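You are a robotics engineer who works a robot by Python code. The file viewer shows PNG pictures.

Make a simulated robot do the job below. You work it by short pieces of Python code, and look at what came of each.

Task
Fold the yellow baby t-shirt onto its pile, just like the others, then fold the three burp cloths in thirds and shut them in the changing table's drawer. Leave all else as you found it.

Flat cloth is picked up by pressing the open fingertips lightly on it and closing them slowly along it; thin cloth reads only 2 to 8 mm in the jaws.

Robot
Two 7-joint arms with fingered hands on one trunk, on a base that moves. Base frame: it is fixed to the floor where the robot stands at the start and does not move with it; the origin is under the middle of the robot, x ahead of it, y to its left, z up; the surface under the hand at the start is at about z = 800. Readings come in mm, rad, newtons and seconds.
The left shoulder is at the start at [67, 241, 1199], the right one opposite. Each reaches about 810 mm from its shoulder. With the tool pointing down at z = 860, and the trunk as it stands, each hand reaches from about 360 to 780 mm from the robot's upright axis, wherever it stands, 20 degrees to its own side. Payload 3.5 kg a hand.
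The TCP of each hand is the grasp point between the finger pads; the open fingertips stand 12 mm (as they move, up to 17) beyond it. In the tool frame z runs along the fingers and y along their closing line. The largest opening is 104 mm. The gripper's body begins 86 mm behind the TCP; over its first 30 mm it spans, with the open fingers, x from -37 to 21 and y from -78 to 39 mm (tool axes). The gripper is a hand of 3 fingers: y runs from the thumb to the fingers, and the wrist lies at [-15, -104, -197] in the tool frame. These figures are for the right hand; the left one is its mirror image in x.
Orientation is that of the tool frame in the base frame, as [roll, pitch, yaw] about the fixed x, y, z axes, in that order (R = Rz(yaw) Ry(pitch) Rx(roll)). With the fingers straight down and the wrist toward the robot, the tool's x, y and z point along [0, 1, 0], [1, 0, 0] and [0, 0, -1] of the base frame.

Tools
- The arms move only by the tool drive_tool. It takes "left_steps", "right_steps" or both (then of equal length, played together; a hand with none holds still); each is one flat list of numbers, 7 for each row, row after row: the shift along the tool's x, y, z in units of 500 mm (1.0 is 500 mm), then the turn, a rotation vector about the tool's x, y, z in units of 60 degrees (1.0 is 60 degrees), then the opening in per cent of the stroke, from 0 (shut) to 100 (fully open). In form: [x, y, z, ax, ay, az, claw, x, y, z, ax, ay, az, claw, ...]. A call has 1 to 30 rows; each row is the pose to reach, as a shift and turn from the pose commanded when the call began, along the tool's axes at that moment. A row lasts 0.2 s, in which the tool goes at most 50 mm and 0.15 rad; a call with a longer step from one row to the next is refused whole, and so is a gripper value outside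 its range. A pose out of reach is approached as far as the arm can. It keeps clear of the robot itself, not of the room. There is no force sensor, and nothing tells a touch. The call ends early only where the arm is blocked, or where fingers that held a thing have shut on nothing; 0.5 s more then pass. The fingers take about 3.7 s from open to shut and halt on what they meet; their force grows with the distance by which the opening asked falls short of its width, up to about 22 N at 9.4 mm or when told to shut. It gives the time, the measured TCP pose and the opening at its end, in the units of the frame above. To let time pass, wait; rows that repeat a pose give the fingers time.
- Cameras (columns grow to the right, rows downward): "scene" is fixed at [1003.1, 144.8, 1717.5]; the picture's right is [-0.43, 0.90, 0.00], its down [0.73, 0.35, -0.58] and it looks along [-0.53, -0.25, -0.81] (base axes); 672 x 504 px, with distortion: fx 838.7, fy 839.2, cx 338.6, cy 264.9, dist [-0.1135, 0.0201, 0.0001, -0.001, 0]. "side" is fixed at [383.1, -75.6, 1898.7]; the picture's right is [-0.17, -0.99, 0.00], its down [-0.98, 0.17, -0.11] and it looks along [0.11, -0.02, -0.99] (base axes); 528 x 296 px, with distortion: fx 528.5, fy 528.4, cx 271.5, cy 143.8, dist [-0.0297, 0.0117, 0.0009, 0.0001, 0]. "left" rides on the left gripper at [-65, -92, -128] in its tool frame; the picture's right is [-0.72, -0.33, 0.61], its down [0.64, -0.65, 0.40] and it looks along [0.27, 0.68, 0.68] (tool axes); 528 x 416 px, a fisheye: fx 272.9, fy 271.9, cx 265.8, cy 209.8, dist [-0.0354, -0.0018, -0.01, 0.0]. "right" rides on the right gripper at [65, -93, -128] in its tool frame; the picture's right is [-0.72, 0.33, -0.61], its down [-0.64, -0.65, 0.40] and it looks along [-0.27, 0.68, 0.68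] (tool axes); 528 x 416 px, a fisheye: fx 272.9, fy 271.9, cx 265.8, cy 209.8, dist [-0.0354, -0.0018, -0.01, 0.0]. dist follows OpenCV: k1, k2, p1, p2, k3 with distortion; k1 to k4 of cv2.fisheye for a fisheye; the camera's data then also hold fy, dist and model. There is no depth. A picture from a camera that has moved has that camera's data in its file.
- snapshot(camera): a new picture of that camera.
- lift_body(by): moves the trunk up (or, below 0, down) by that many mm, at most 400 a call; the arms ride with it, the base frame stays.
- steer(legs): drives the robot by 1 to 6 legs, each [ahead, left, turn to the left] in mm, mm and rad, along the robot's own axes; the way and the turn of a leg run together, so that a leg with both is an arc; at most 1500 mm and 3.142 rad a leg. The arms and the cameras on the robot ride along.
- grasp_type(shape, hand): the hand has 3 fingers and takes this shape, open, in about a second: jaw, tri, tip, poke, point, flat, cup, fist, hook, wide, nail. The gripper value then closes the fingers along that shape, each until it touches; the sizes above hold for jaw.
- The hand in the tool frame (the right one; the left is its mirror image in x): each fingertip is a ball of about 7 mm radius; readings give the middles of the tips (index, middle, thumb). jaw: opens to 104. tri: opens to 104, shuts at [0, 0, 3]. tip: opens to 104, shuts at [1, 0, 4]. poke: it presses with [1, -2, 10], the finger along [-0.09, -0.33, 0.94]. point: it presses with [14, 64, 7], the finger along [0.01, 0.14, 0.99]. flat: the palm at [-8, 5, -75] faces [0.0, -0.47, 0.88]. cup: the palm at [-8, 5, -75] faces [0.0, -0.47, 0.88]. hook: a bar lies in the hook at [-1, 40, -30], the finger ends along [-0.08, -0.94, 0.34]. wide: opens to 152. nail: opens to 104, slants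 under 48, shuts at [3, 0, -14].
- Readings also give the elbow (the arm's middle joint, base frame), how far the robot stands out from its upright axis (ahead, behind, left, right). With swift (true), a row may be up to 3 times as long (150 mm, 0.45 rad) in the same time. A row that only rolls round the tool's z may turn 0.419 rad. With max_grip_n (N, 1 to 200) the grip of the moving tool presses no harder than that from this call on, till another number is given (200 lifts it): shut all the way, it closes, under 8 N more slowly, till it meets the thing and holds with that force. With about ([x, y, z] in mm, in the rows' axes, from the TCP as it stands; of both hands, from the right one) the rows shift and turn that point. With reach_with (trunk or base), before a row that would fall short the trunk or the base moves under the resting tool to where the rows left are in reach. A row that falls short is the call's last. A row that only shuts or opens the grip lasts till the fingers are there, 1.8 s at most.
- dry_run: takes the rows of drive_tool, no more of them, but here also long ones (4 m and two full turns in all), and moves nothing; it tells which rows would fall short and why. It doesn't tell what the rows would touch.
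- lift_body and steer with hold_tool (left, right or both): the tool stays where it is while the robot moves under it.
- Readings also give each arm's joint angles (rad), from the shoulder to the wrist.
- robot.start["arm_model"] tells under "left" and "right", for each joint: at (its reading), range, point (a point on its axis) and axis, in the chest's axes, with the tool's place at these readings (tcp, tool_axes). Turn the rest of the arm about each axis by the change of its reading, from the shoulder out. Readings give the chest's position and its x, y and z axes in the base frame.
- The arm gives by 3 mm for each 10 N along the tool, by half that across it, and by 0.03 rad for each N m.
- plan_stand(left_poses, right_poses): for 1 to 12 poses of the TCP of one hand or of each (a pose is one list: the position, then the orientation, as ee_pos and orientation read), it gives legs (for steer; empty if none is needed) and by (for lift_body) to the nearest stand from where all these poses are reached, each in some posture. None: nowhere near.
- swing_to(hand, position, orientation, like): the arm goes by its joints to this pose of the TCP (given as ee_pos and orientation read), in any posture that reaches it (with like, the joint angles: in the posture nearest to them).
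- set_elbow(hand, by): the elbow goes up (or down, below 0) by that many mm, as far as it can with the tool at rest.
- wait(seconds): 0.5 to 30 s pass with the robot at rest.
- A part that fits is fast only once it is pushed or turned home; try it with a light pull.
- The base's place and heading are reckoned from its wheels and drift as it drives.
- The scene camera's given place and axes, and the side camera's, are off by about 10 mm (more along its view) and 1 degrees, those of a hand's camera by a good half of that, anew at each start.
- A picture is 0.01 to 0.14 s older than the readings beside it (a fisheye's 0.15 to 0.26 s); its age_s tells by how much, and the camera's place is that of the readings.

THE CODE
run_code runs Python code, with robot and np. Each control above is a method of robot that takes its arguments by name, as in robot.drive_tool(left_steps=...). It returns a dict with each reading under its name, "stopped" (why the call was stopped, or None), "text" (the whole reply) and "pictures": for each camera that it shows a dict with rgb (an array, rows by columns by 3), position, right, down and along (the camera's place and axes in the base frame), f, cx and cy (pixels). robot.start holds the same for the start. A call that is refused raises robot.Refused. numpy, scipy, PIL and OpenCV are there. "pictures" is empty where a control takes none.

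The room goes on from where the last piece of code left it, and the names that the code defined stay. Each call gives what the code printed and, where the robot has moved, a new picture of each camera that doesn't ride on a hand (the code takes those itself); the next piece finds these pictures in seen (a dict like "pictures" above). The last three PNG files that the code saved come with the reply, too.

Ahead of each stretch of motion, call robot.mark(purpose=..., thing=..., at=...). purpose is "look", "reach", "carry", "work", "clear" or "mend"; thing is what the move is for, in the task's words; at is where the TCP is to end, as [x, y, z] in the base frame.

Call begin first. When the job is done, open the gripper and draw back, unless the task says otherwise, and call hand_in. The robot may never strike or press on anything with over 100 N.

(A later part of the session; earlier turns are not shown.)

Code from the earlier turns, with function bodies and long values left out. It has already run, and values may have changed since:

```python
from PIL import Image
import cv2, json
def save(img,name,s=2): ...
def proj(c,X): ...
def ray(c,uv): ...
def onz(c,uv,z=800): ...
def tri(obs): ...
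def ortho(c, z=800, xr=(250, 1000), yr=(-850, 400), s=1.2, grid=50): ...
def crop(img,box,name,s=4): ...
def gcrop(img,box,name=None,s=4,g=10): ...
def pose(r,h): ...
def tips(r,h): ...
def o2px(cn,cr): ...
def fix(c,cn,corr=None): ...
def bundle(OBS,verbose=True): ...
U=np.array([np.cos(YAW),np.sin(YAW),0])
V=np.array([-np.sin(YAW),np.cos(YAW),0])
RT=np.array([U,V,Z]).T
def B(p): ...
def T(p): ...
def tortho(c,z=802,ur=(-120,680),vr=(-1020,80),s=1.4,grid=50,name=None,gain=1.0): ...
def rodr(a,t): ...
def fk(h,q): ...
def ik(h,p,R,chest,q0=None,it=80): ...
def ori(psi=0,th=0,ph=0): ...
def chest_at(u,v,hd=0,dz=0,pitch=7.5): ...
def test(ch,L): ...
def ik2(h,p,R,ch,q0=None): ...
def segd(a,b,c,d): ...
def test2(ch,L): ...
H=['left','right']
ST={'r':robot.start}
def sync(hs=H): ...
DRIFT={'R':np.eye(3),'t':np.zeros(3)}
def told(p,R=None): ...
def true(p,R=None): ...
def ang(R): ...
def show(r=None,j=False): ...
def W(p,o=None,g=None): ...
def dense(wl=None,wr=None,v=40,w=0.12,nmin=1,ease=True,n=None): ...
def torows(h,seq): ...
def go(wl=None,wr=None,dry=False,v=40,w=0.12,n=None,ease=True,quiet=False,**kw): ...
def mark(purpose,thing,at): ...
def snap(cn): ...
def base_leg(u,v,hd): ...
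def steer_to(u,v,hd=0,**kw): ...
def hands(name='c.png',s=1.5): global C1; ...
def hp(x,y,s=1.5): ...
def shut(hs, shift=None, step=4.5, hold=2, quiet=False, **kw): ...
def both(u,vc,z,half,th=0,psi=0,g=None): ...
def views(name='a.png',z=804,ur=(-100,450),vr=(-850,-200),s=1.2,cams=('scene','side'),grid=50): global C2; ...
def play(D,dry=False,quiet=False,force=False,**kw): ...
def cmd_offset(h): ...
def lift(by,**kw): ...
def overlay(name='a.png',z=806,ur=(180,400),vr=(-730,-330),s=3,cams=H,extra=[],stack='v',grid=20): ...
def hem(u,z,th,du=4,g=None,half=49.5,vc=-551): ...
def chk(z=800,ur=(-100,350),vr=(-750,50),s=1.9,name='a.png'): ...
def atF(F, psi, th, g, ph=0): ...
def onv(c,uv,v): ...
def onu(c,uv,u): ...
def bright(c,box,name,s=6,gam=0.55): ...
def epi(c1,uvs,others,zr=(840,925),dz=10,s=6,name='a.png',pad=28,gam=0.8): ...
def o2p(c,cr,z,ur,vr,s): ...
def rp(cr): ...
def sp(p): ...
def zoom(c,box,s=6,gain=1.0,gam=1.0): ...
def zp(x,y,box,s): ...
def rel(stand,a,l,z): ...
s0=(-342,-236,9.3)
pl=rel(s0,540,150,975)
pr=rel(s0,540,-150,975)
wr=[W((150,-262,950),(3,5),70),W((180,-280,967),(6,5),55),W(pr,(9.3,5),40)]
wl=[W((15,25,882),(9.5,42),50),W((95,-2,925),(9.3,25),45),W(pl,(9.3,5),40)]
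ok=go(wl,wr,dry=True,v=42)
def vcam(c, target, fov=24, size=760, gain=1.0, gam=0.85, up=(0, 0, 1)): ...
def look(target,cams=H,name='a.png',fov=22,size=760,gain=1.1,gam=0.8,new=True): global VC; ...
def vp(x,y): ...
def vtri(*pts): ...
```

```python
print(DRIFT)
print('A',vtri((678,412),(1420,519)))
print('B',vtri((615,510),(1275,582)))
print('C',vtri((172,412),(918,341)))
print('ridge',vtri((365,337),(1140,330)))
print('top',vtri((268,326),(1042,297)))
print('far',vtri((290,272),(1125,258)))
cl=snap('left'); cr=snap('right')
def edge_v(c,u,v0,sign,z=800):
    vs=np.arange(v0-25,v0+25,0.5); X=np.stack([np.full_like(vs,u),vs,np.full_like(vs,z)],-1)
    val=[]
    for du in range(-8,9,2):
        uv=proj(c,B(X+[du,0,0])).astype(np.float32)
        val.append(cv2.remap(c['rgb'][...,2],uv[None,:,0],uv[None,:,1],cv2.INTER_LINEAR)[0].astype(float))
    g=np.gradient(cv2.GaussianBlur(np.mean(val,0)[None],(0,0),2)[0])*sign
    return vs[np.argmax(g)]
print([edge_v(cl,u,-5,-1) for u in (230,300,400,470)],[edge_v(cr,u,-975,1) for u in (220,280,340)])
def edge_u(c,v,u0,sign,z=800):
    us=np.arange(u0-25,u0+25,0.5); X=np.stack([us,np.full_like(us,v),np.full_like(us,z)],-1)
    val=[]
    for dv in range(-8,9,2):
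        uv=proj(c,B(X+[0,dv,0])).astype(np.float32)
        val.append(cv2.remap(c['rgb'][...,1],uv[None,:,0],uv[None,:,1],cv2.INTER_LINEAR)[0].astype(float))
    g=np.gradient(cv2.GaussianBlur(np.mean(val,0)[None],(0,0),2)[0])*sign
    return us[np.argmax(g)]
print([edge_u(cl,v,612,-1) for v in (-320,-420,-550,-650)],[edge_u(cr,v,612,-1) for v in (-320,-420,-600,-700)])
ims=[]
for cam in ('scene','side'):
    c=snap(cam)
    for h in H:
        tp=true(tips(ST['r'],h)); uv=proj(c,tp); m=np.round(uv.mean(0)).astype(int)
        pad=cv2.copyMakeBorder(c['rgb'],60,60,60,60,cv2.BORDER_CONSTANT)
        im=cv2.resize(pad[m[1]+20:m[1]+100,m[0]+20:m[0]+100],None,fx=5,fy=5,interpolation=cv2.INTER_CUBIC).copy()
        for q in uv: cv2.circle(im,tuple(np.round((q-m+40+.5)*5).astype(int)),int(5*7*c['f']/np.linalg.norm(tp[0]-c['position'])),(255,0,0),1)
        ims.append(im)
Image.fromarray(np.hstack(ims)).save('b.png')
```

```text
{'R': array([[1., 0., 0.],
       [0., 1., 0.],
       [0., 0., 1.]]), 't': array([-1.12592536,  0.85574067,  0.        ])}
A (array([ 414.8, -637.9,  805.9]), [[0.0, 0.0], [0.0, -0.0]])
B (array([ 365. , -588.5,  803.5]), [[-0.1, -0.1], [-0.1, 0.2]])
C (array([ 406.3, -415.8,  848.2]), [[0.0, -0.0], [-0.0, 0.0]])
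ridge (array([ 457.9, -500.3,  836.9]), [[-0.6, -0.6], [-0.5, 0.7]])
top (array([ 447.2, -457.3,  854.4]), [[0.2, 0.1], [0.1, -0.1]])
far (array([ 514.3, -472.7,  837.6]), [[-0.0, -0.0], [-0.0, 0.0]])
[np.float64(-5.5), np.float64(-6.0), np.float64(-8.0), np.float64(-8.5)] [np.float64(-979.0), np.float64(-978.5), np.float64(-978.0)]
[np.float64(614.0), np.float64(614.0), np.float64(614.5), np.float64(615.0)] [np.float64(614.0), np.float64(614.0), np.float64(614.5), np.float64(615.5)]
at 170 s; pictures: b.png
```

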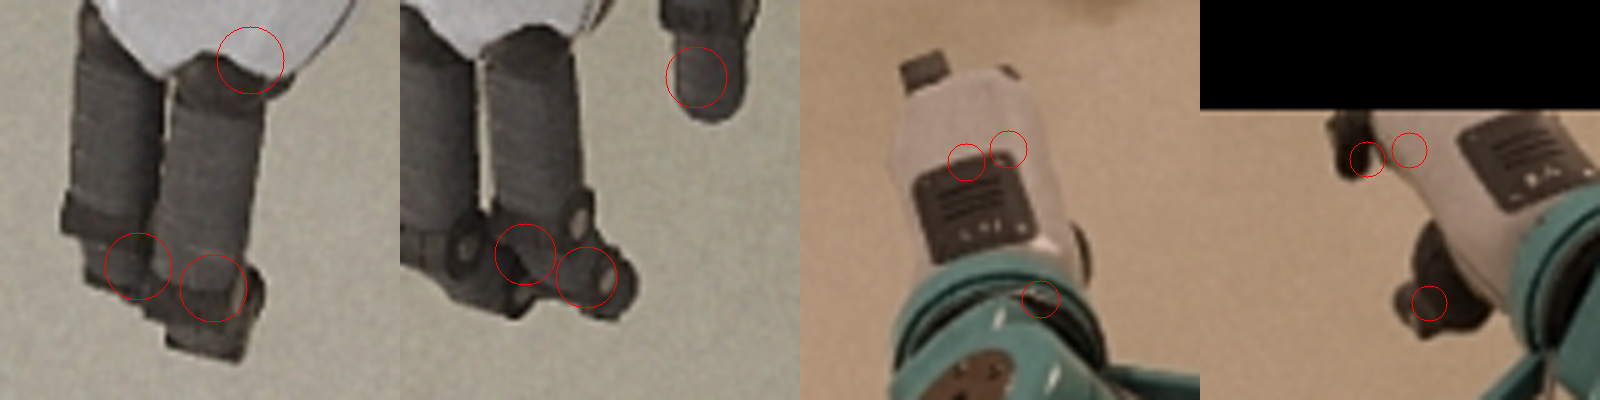

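```python
DRIFT['t']=DRIFT['t']+6*V+1.5*U if np.ndim(V)==1 and len(V)==3 else DRIFT['t']+RT@np.array([1.5,6,0])
show()
def chest_now():
    r=ST['r']; return true(np.array(r['chest position'])), DRIFT['R']@np.array(r['chest axes']).T
ch=chest_now(); print(T(ch[0]))
print({h:[(np.round(j['range'],2).tolist()) for j in robot.start['arm_model'][h]['joints']] if 'joints' in robot.start['arm_model'][h] else list(robot.start['arm_model'][h].keys()) for h in H})
for dz in (0,-60):
    c2=(ch[0]+[0,0,dz],ch[1]); print('dz',dz)
    test2(c2,[('45/20',(405,-420,845),(-45,30),(412,-622,815),(45,20)),
          ('30/30',(405,-420,845),(-30,40),(412,-622,818),(30,30)),
          ('0/0 380',(380,-400,812),(0,0),(380,-660,812),(0,0)),
          ('0/15 430',(430,-400,812),(0,15),(430,-660,812),(0,15)),
          ('near 60',(60,-400,812),(0,0),(60,-660,812),(0,0)),
          ('near 60 ps30',(60,-400,812),(-30,15),(60,-660,812),(30,15)),
          ('high',(300,-400,1150),(-30,50),(300,-660,1150),(30,50))])
```

```text
t 170.1 stopped None base [98.5, -269.7, 0.129] chest [154.0, -261.5, 1190.5]
  left [ 232.3 -375.9  974.4] [-0.4  5.   0.1] open 39.6 err [0. 0. 0.] tipz [972.9 973.  968.9] elb [  -4. -113. 1102.]
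  right [ 230.7 -677.   975.1] [-0.4  5.   0.1] open 39.1 err [0. 0. 0.] tipz [973.3 973.4 969.8] elb [ -14. -920. 1060.]
[-260.30362254 -524.43912332 1190.5       ]
{'left': ['at', 'range', 'point', 'axis', 'slides', 'tcp', 'tool_axes'], 'right': ['at', 'range', 'point', 'axis', 'slides', 'tcp', 'tool_axes']}
dz 0
45/20 | l e0 [1.0, 0.1, -0.4, 0.7, 1.4, -0.7, -1.2] el[8, -255, 1015] | r e6 [1.2, 0.0, -0.5, 0.2, 1.5, -0.7, -1.3] el[39, -756, 1072] gap 204
30/30 | l e0 [0.8, 0.2, -0.4, 1.0, 1.3, -0.3, -1.0] el[-38, -246, 965] | r e0 [1.0, 0.2, -0.7, 0.8, 1.2, -0.3, -0.6] el[-6, -804, 1001] gap 204
0/0 380 | l e0 [1.0, 0.0, -0.5, 0.8, 0.2, -1.0, 0.4] el[12, -292, 1018] | r e0 [1.1, 0.1, -0.8, 0.8, 0.4, -1.0, 0.5] el[17, -780, 1030] gap 260
0/15 430 | l e0 [1.1, 0.0, -0.6, 0.6, 0.0, -0.7, 0.6] el[16, -300, 1026] | r e0 [1.2, 0.1, -1.0, 0.6, 0.2, -0.6, 0.8] el[23, -771, 1041] gap 260
near 60 | l e0 [0.1, 0.4, -0.7, 2.3, -0.2, -1.6, 0.7] el[-216, -193, 900] | r e0 [0.1, 0.4, -0.7, 2.3, -0.1, -1.6, 0.7] el[-218, -867, 903] gap 260
near 60 ps30 | l e0 [-0.1, 0.6, -0.5, 2.4, 0.2, -1.0, 0.3] el[-273, -131, 929] | r e0 [-0.2, 0.4, -0.3, 2.4, 0.3, -1.0, -0.0] el[-306, -875, 913] gap 260
high | l e0 [0.8, 0.1, -0.0, 2.0, 0.6, -1.2, -0.2] el[-36, -260, 964] | r e0 [0.8, 0.3, -0.2, 2.0, 0.7, -1.0, 0.0] el[-41, -858, 980] gap 260
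dz -60
45/20 | l e0 [1.0, 0.1, -0.1, 0.9, 1.0, -0.9, -1.0] el[3, -264, 947] | r e0 [1.2, 0.2, -0.7, 0.6, 1.4, -0.7, -0.9] el[32, -797, 1002] gap 204
30/30 | l e0 [0.8, 0.1, -0.2, 1.2, 0.9, -0.6, -0.7] el[-42, -261, 900] | r e0 [1.0, 0.2, -0.7, 1.0, 0.9, -0.5, -0.3] el[-8, -822, 943] gap 204
0/0 380 | l e0 [1.0, -0.1, -0.3, 1.0, -0.0, -1.2, 0.3] el[9, -316, 958] | r e0 [1.2, 0.2, -0.8, 1.0, 0.4, -1.2, 0.6] el[24, -795, 985] gap 260
0/15 430 | l e0 [1.0, -0.0, -0.4, 0.9, -0.0, -0.9, 0.4] el[11, -303, 958] | r e0 [1.1, 0.1, -0.7, 0.9, 0.2, -0.9, 0.6] el[20, -783, 976] gap 260
near 60 | l e0 [0.2, 0.2, -0.6, 2.5, -0.2, -1.9, 0.6] el[-196, -228, 833] | r e0 [0.3, 0.4, -0.7, 2.5, -0.0, -1.9, 0.8] el[-173, -866, 850] gap 260
near 60 ps30 | l e6 [0.0, 0.5, -0.4, 2.5, 0.3, -1.2, 0.3] el[-249, -136, 864] | r e5 [0.9, 1.1, -1.4, 2.5, 0.1, -1.0, 1.1] el[-128, -1019, 1008] gap 260
high | l e0 [1.0, 0.1, -0.0, 2.0, 0.6, -1.3, -0.1] el[0, -264, 944] | r e0 [1.0, 0.4, -0.2, 2.0, 0.7, -1.1, 0.1] el[-9, -867, 963] gap 260
at 170 s; pictures: none, as the robot has not moved
```

```python
okk=go([W((370,-385,890),(-35,32),36),W((405,-415,848),(-38,38),34)],[W((378,-650,865),(32,22),34),W((412,-622,815),(35,22),32)],dry=True)
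mark('reach','two corners of the green burp cloth',(378,-650,865))
go([W((320,-375,935),(-22,22),38),W((370,-385,890),(-35,32),36)],[W((322,-668,925),(20,16),36),W((378,-650,865),(32,22),34)],v=[42,30])
look((425,-500,820),fov=38,name='a.png')
hands()
```

```text
10 rows: every row is in reach
t 172.1 stopped None base [98.6, -270.1, 0.129] chest [153.9, -261.6, 1190.5]
  left [ 369.7 -384.9  890. ] [-35.1  31.8  -0. ] open 36.3 err [-0.3  0.1  0. ] tipz [900.5 899.5 872.9] elb [  -6. -121. 1085.]
  right [ 378.5 -650.2  864.8] [31.9 22.   0.1] open 33.4 err [ 0.5 -0.2 -0.2] tipz [870.7 869.5 852.1] elb [  -4. -883. 1041.]
at 172 s; pictures: scene, side, a.png, c.png
```

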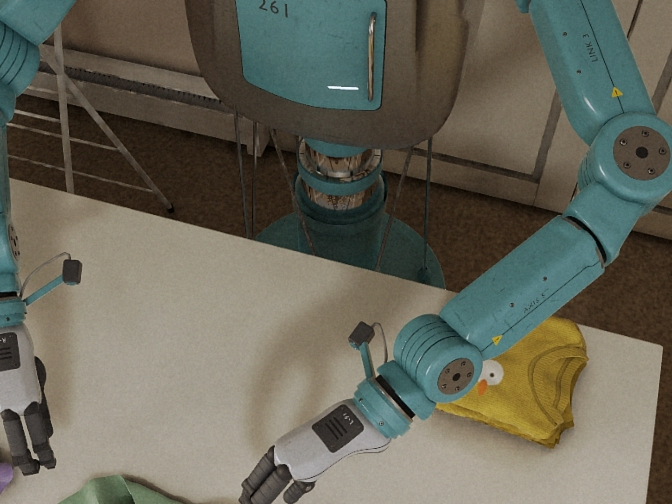

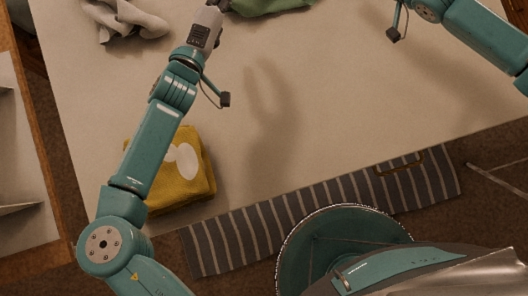

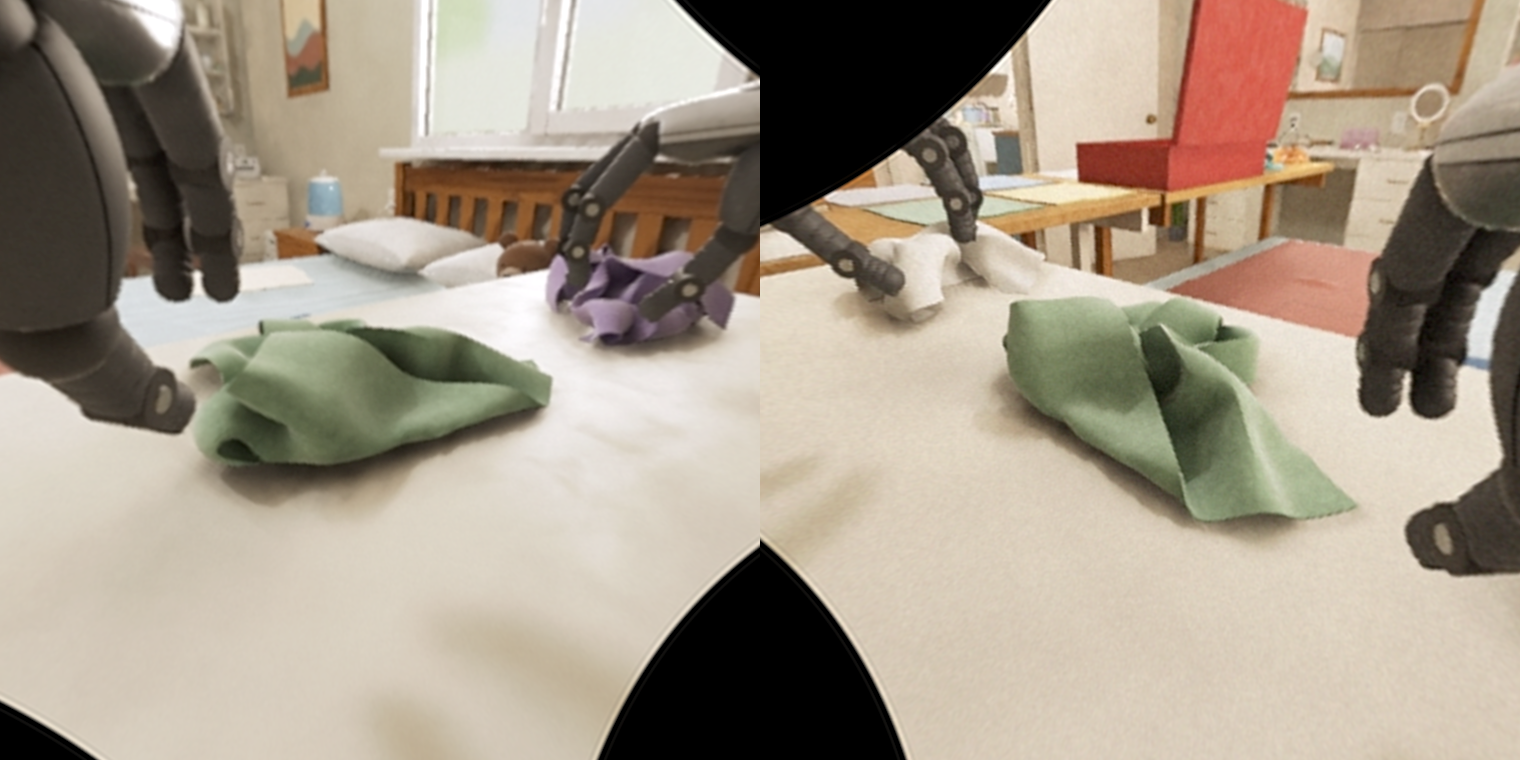

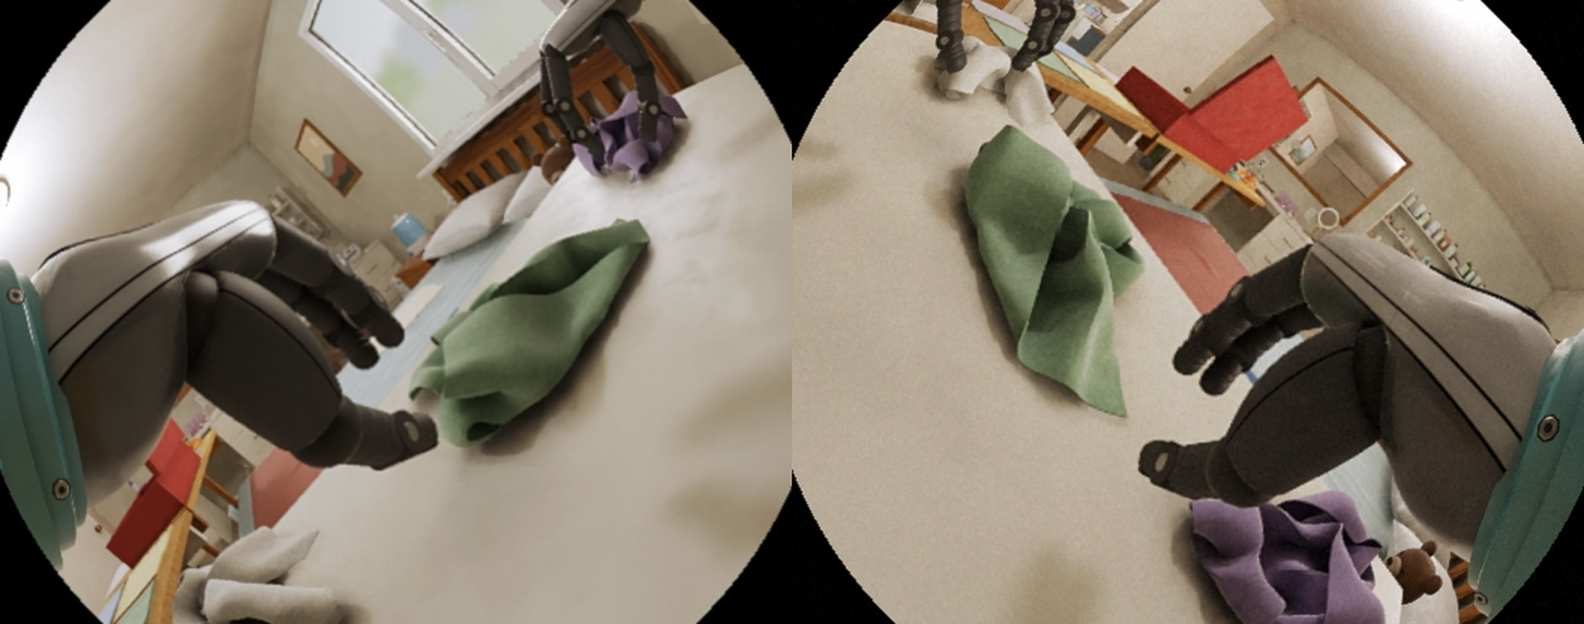

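```python
cl=snap('left'); cr=snap('right')
a=vcam(cl,(420,-425,830),19,760,1.25,0.7)[0]; b=vcam(cr,(410,-570,815),24,760,1.25,0.7)[0]
Image.fromarray(np.hstack([a,b])).save('a.png')
a=vcam(cl,(410,-560,820),16,760,1.3,0.65)[0]; b=vcam(cr,(450,-470,830),17,760,1.3,0.65)[0]
Image.fromarray(np.hstack([a,b])).save('b.png')
a=zoom(snap('scene'),(40,450,240,504),7,1.4,0.8); b=zoom(snap('side'),(200,0,330,40),10,1.6,0.8)
im=Image.new('RGB',(1400,800)); im.paste(a,(0,0)); im.paste(b,(0,390)); im.save('c.png')
```

```text
at 172 s; pictures: a.png, b.png, c.png
```

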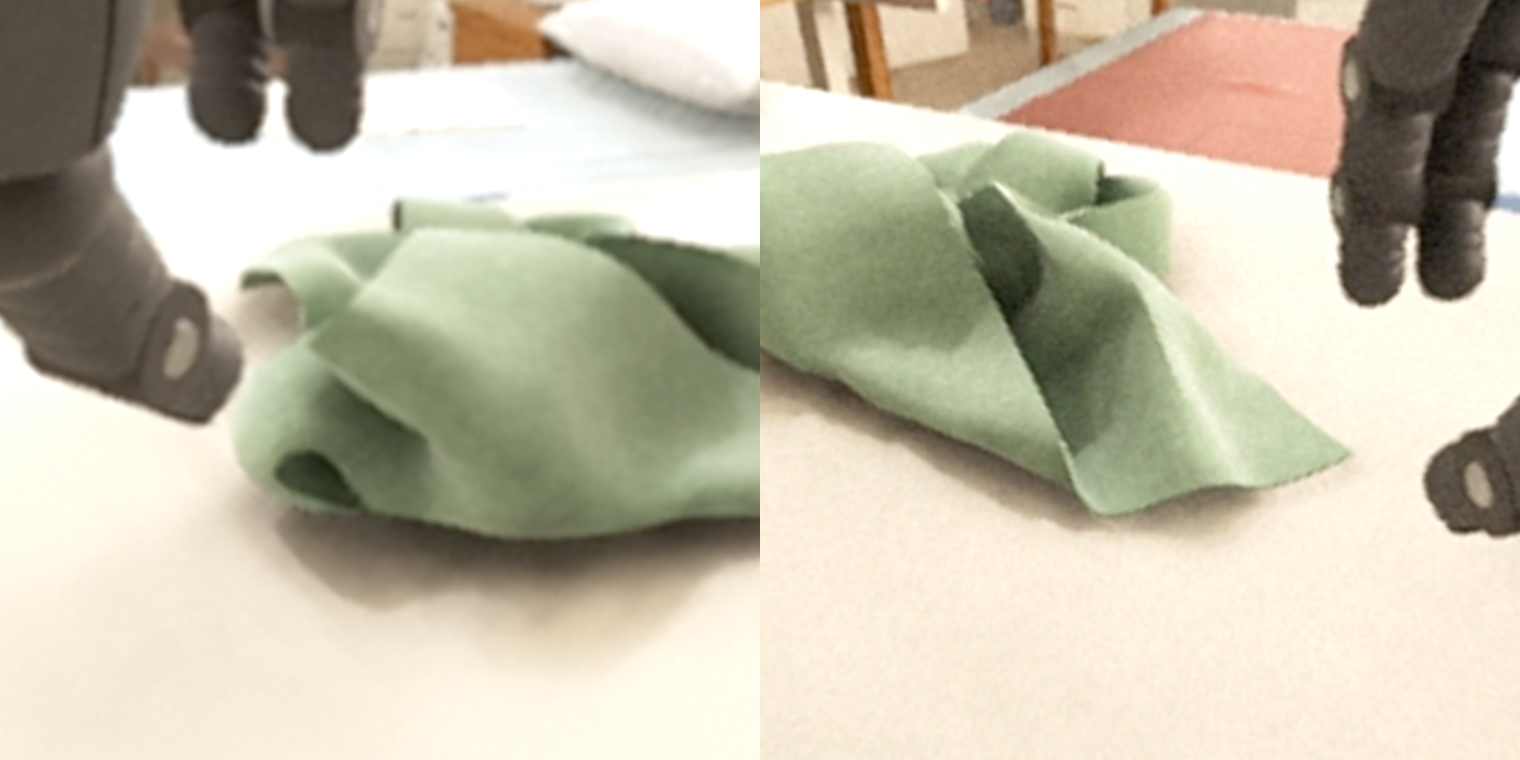

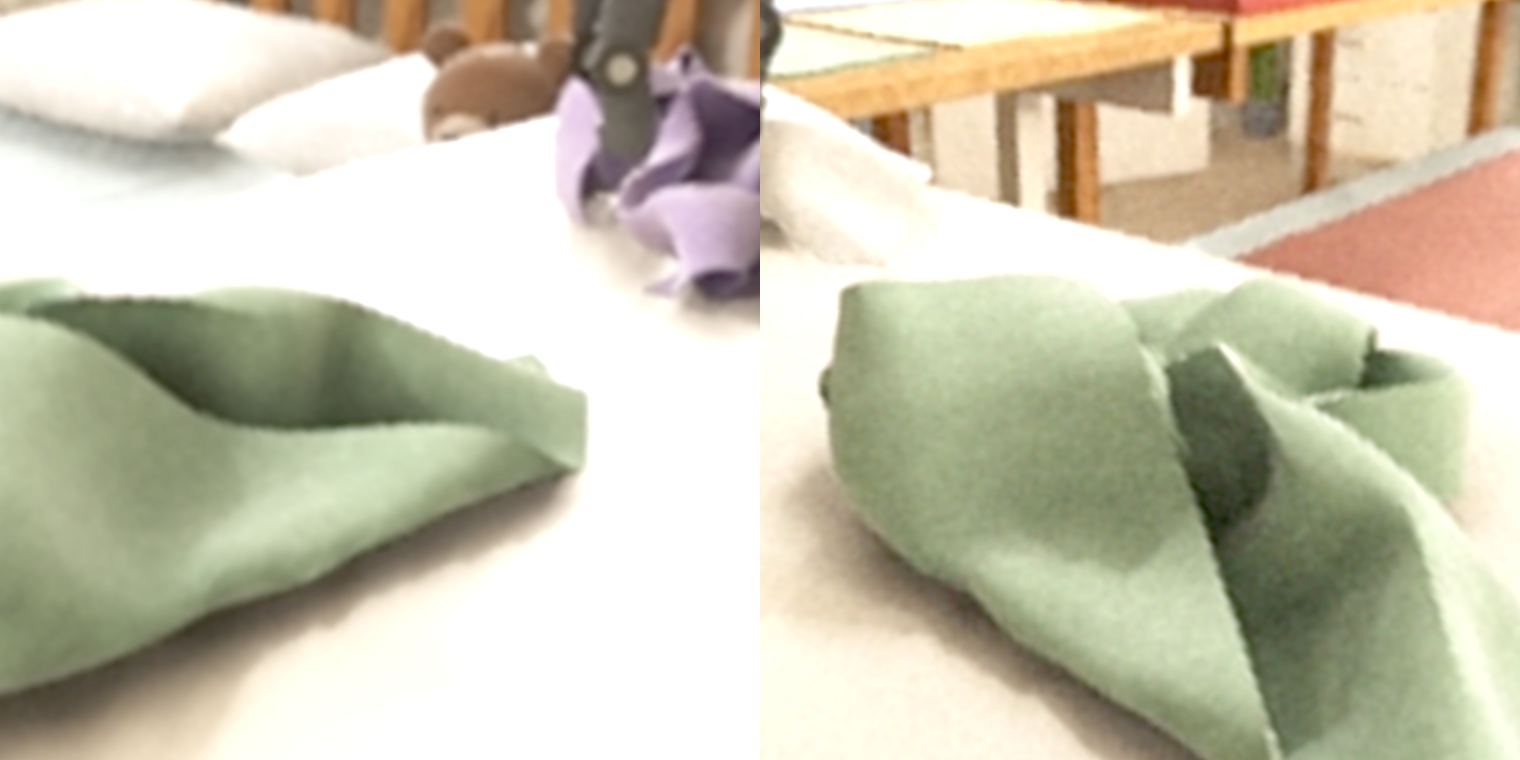

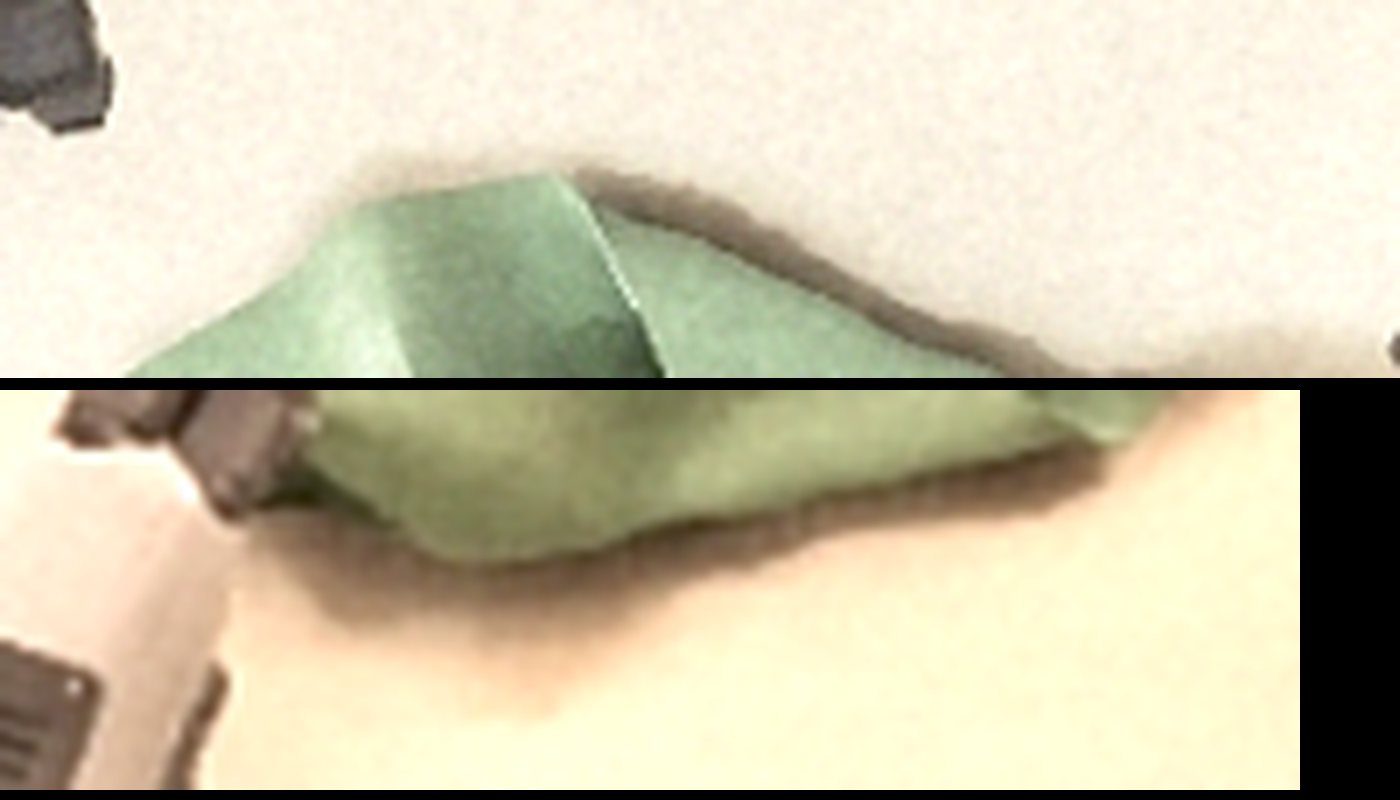

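```python
look((425,-500,820),fov=38,name='a.png')
print('C',vtri((222,383),(1012,302)))
print('A',vtri((535,361),(1357,506)))
print('B',vtri((549,405),(1200,518)))
print('Aonz',T(onz(*vp(1357,506),803)) if True else 0)
for psi,th in [(10,8),(0,8),(0,14),(10,16),(-10,10)]:
    print(psi,th,end=' '); go([W((405,-415,885),(psi-8,th+8),35),W((418,-428,843),(psi,th),34)],None,dry=True)
for psi,th in [(35,22),(35,12),(25,12),(20,8)]:
    print(psi,th,end=' '); go(None,[W((408,-620,816),(psi,th),32)],dry=True)
```

```text
C (array([ 409.8, -404.5,  850.5]), [[-0.3, -0.2], [-0.2, 0.2]])
A (array([ 416.1, -630.9,  804.8]), [[-0.7, -0.4], [-1.0, 0.7]])
B (array([ 365.7, -582.3,  805.2]), [[-0.7, -0.3], [-0.9, 0.6]])
Aonz [[ 419.9944457 -630.2583368  803.       ]]
10 8 9 rows: every row is in reach
0 8 8 rows: every row is in reach
0 14 7 rows: every row is in reach
10 16 9 rows: every row is in reach
-10 10 6 rows: every row is in reach
35 22 3 rows: every row is in reach
35 12 3 rows: every row is in reach
25 12 3 rows: every row is in reach
20 8 4 rows: every row is in reach
at 172 s; pictures: scene, side, a.png
```

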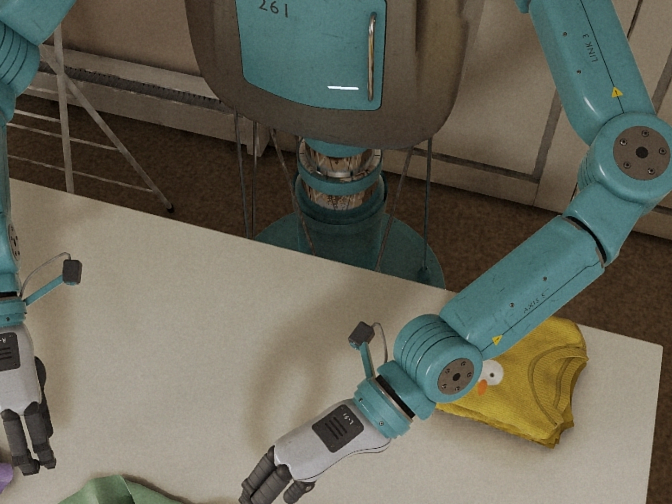

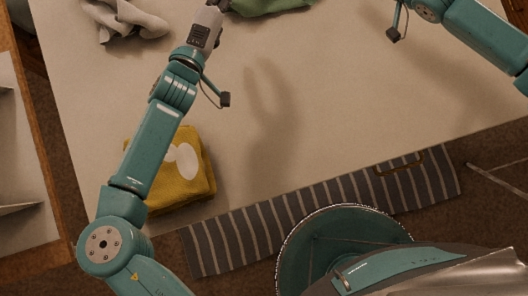

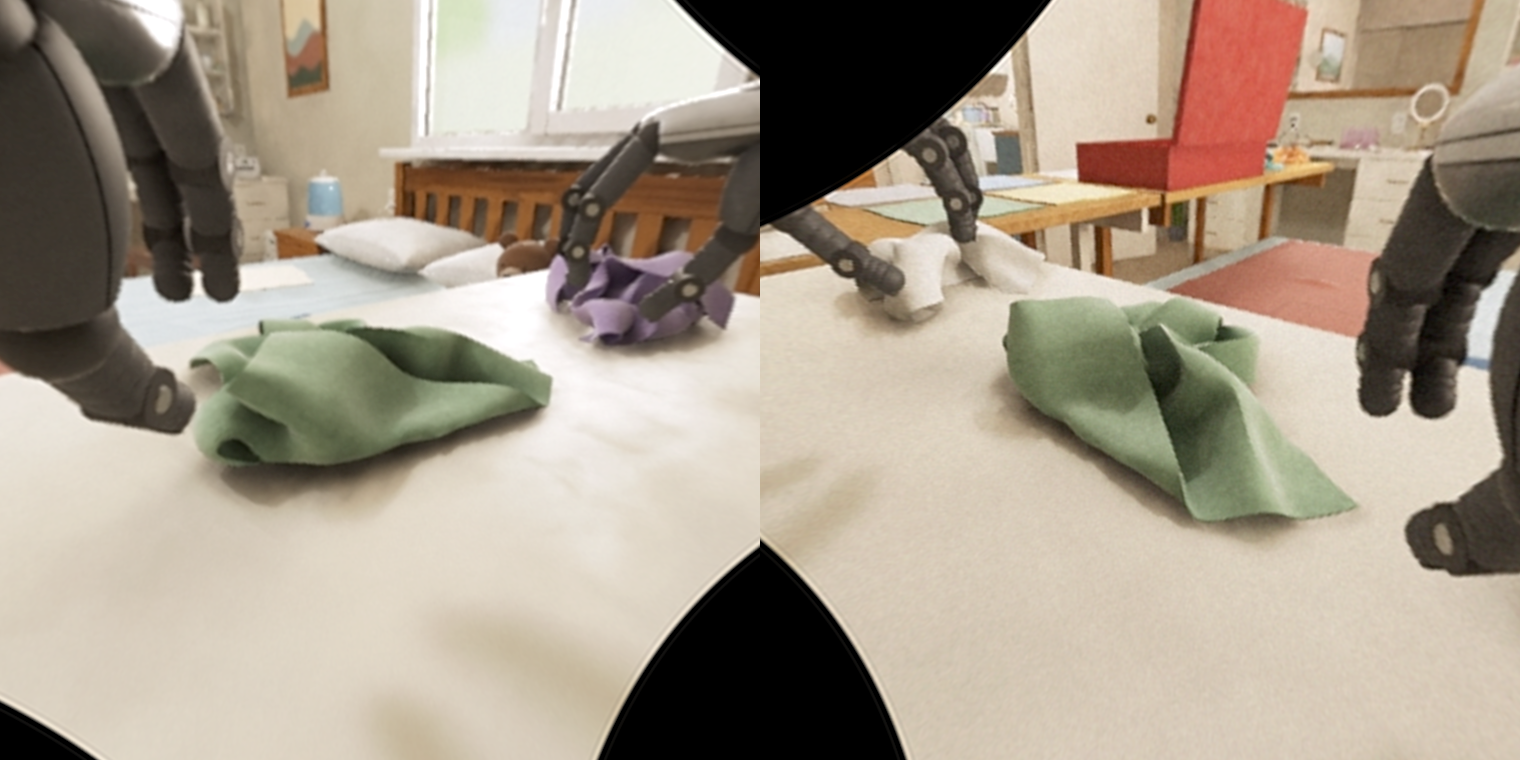

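```python
for psi,th in [(50,8),(45,10),(40,10),(40,14)]:
    wl=[W((408,-416,885),(2,16),35),W((419,-425,843),(10,8),34)]
    wr=[W((402,-614,842),(psi-3,th+4),32),W((409,-605,814.5),(psi,th),32)]
    print(psi,th,end=' ')
    if go(wl,wr,dry=True): break
mark('reach','two corners of the green burp cloth',(409,-605,814))
go(wl,wr,v=[30,14])
cl=snap('left'); cr=snap('right')
a=vcam(cl,(420,-425,835),24,760,1.2,0.75)[0]; b=vcam(cr,(410,-600,810),24,760,1.2,0.75)[0]
Image.fromarray(np.hstack([a,b])).save('a.png')
a=vcam(cl,(410,-600,815),14,760,1.2,0.75)[0]; b=vcam(cr,(420,-425,840),14,760,1.2,0.75)[0]
Image.fromarray(np.hstack([a,b])).save('b.png')
```

```text
50 8 9 rows: right hand would fall short: row 7, 8, 9 (row 7: the arm is stretched; short by 5.0 mm and 0.017 rad; the last pose is in reach with the trunk moved by -150.0 mm; with reach_with the robot looks for a place from which the rows are in reach)
45 10 9 rows: right hand would fall short: row 8, 9 (row 8: the arm is stretched; short by 8.0 mm and 0.017 rad; the last pose is in reach with the trunk moved by -100.0 mm; with reach_with the robot looks for a place from which the rows are in reach)
40 10 9 rows: right hand would fall short: row 9 (row 9: the arm is stretched; short by 10.0 mm and 0.017 rad; the last pose is in reach with the trunk moved by -100.0 mm; with reach_with the robot looks for a place from which the rows are in reach)
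40 14 9 rows: right hand would fall short: row 9 (row 9: the arm is stretched; short by 4.0 mm and 0.017 rad; the last pose is in reach with the trunk moved by -100.0 mm; with reach_with the robot looks for a place from which the rows are in reach)
Traceback (most recent call last):
  File "code89", line 8, in <module>
    go(wl,wr,v=[30,14])
    ~~^^^^^^^^^^^^^^^^^
  File "code10", line 75, in go
    return play(dense(wl,wr,v=v,w=w,n=n,ease=ease),dry=dry,quiet=quiet,**kw)
  File "code20", line 12, in play
    if not ok: raise RuntimeError('not in reach: '+txt)
               ^^^^^^^^^^^^^^^^^^^^^^^^^^^^^^^^^^^^^^^^
RuntimeError: not in reach: right hand would fall short: row 11 (row 11: the arm is stretched; short by 4.0 mm and 0.017 rad; the last pose is in reach with the trunk moved by -100.0 mm; with reach_with the robot looks for a place from which the rows are in reach)
at 172 s; pictures: scene, side
```

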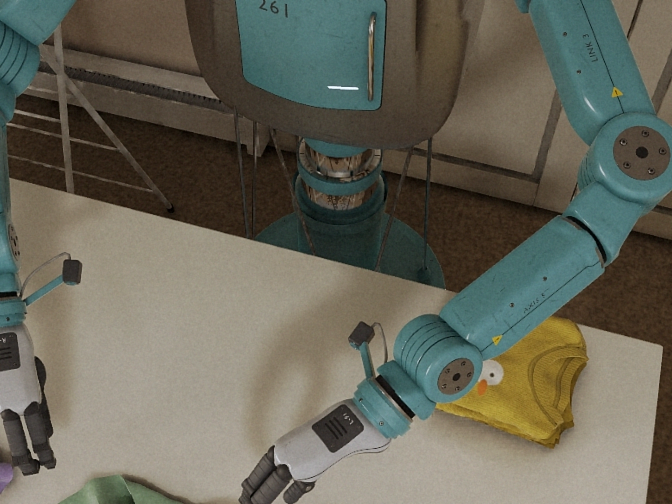

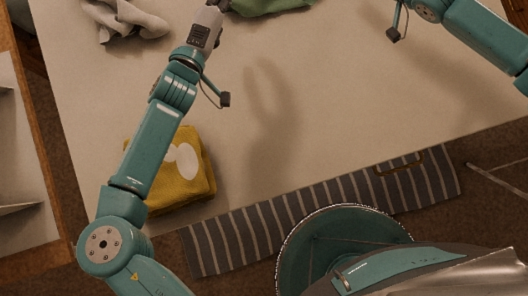

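```python
def wrist(h,p,o): 
    return np.round(np.array(p)+RT.T@ori(*o)@np.array([-15 if h=='right' else 15,-104,-197]))
print(wrist('right',(409,-605,815),(45,13,12)),wrist('right',(409,-605,815),(45,13,-12)))
ph=12 if wrist('right',(409,-605,815),(45,13,12))[0]<wrist('right',(409,-605,815),(45,13,-12))[0] else -12
wl=[W((408,-416,885),(2,16),35),W((419,-425,843),(10,8),34)]
wr=[W((402,-614,842),(42,16,ph),32),W((408,-605.5,816),(45,13,ph),32)]
if go(wl+[W((421,-425,843),(10,8),30)],wr+[W((414,-600,813),(45,13,ph),30)],dry=True):
    go(wl,wr,v=[30,14])
    cl=snap('left'); cr=snap('right')
    a=vcam(cl,(420,-425,835),24,760,1.2,0.75)[0]; b=vcam(cr,(410,-600,810),24,760,1.2,0.75)[0]
    Image.fromarray(np.hstack([a,b])).save('a.png')
    a=vcam(cl,(410,-600,815),14,760,1.2,0.75)[0]; b=vcam(cr,(420,-425,840),14,760,1.2,0.75)[0]
    Image.fromarray(np.hstack([a,b])).save('b.png')
```

```text
[ 347. -746.  976.] [ 288. -689.  982.]
10 rows: every row is in reach
t 175.0 stopped None base [98.6, -270.1, 0.129] chest [153.5, -261.6, 1190.5]
  left [ 418.8 -424.8  843.4] [9.8 7.9 0.1] open 34.5 err [-0.2  0.2  0.4] tipz [842.5 843.1 836.8] elb [  38. -316. 1070.]
  right [ 407.5 -605.2  818.3] [ 45.1  12.7 -12.2] open 30.8 err [-0.5  0.3  2.3] tipz [817.9 822.3 810.3] elb [  32. -781. 1058.]
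at 175 s; pictures: scene, side, a.png, b.png
```

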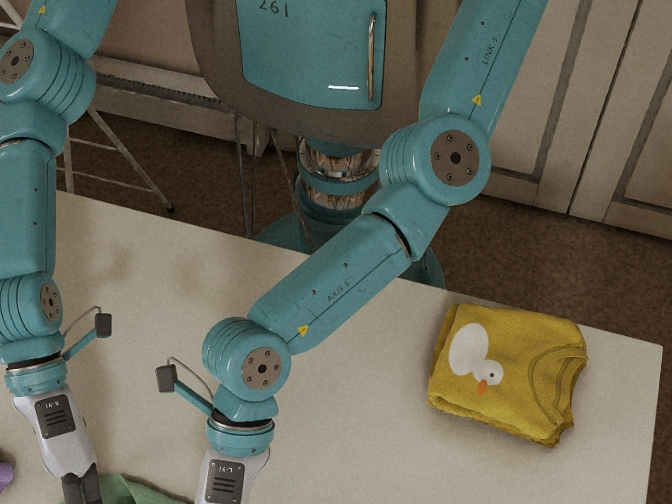

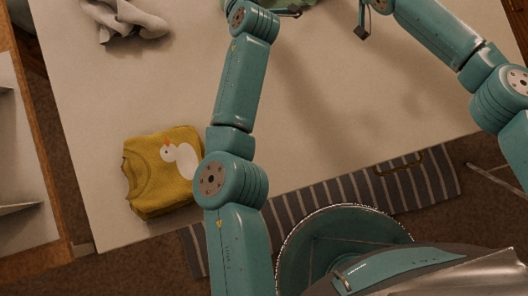

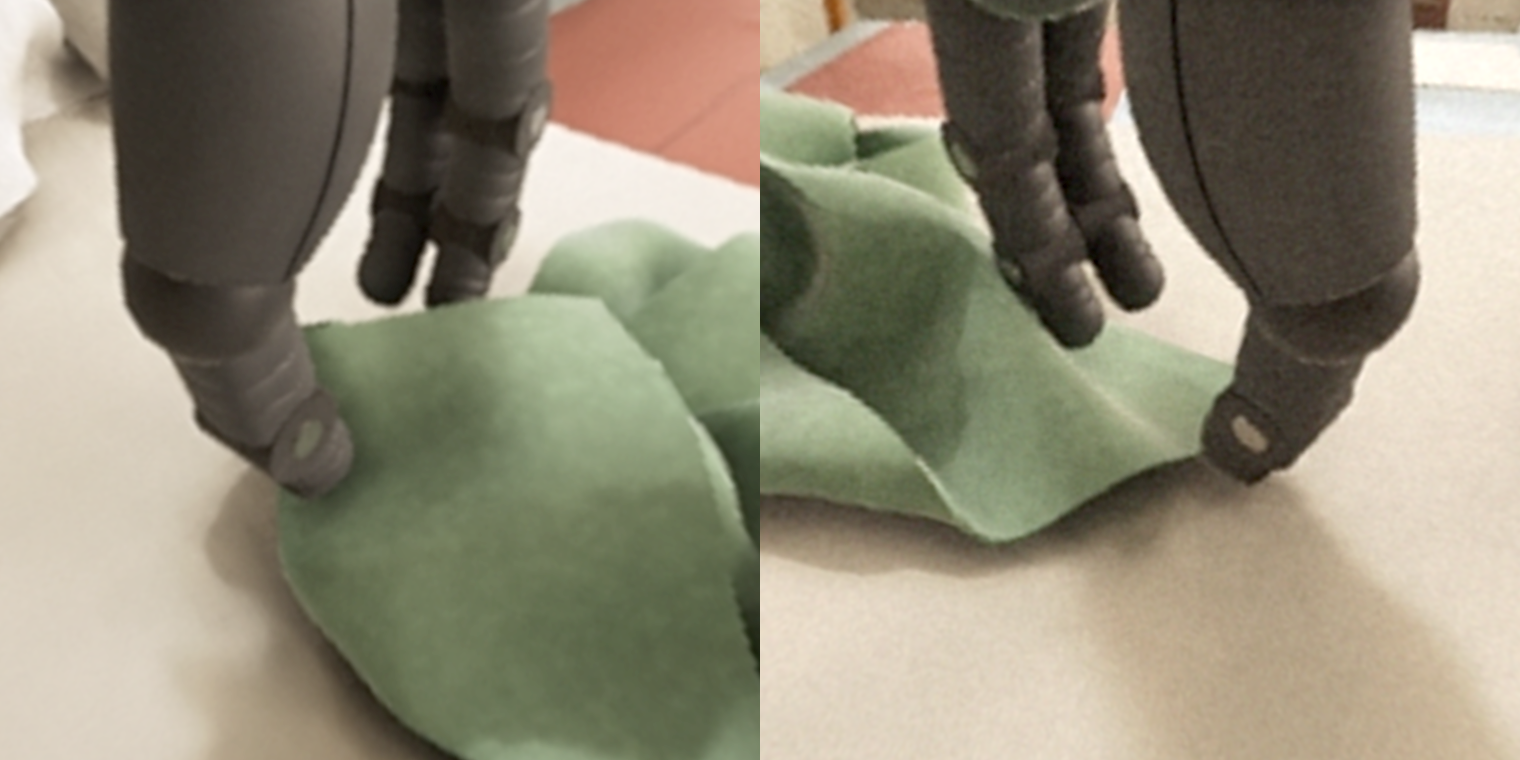

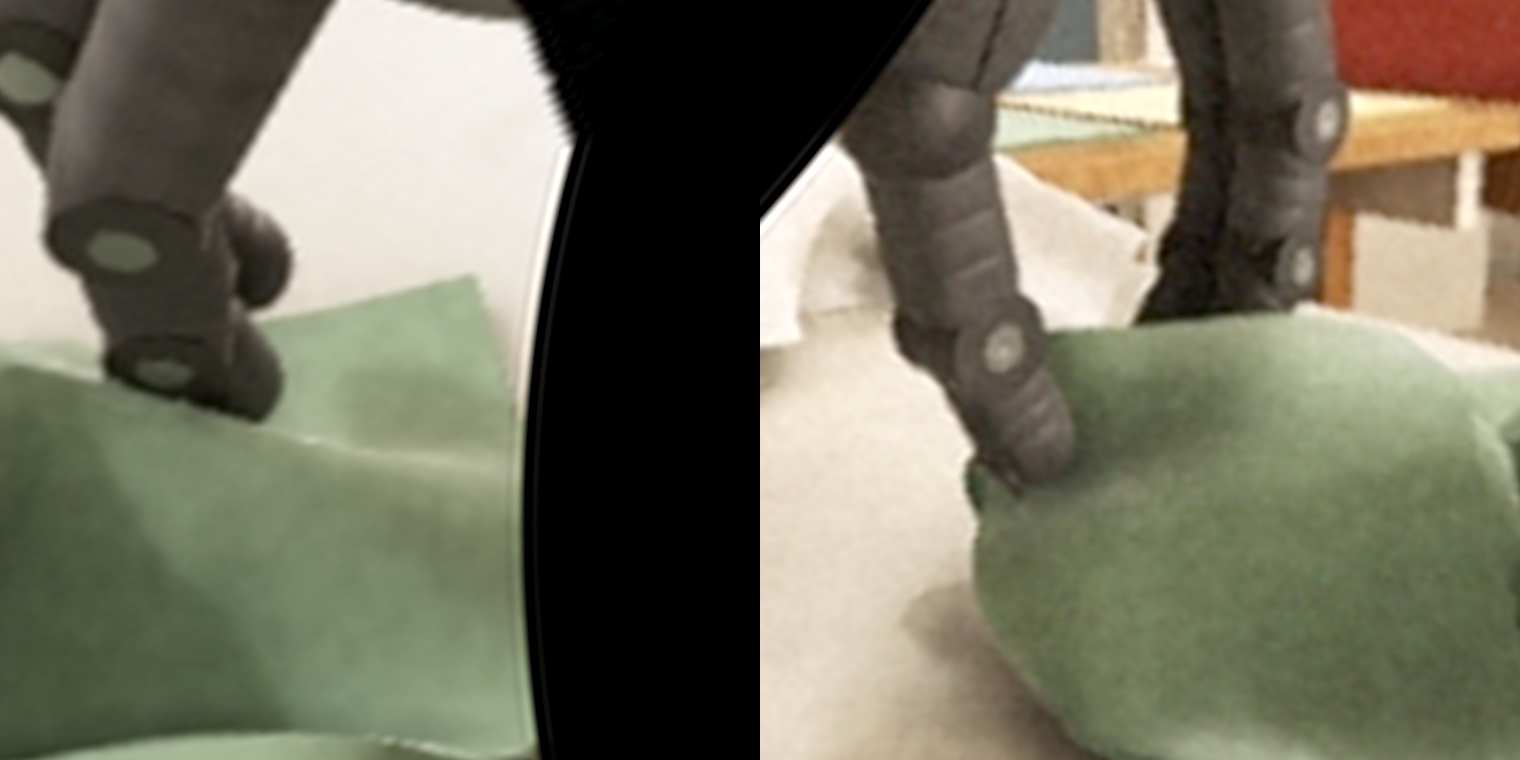

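```python
shut(H,shift={'left':(0,0,-2),'right':(4,4,-1.5)})
mark('work','green burp cloth (lift and spread)',(360,-660,900))
go([W((405,-415,875),(5,12),0),W((365,-400,915),(0,18),0)],[W((402,-610,850),(40,15,-10),0),W((365,-645,915),(20,18,-4),0)],v=[18,28])
look((400,-520,860),fov=48,name='a.png')
hands()
```

```text
t 178.0 stopped None base [98.6, -270.1, 0.129] chest [153.9, -261.6, 1190.5]
  left [ 419.7 -424.   841.6] [9.8 7.9 0.1] open 5.8 err [0.7 1.  0.6] tipz [838.7 840.6 841.1] elb [  37. -317. 1070.]
  right [ 411.8 -601.5  814.8] [ 45.   12.8 -12.1] open 0.0 err [-0.2 -0.   0.3] tipz [810.4 814.3 810.6] elb [  34. -766. 1061.]
t 179.9 stopped None base [98.6, -270.1, 0.129] chest [153.9, -261.5, 1191.0]
  left [ 365.4 -399.3  914.7] [ 0.  17.9 -0.2] open 5.5 err [ 0.4  0.7 -0.3] tipz [913.  915.  913.7] elb [   5. -191. 1037.]
  right [ 365.4 -645.2  915.4] [19.7 18.1 -4. ] open 0.0 err [ 0.4 -0.2  0.4] tipz [912.5 913.3 911.6] elb [   4. -885. 1057.]
at 180 s; pictures: scene, side, a.png, c.png
```

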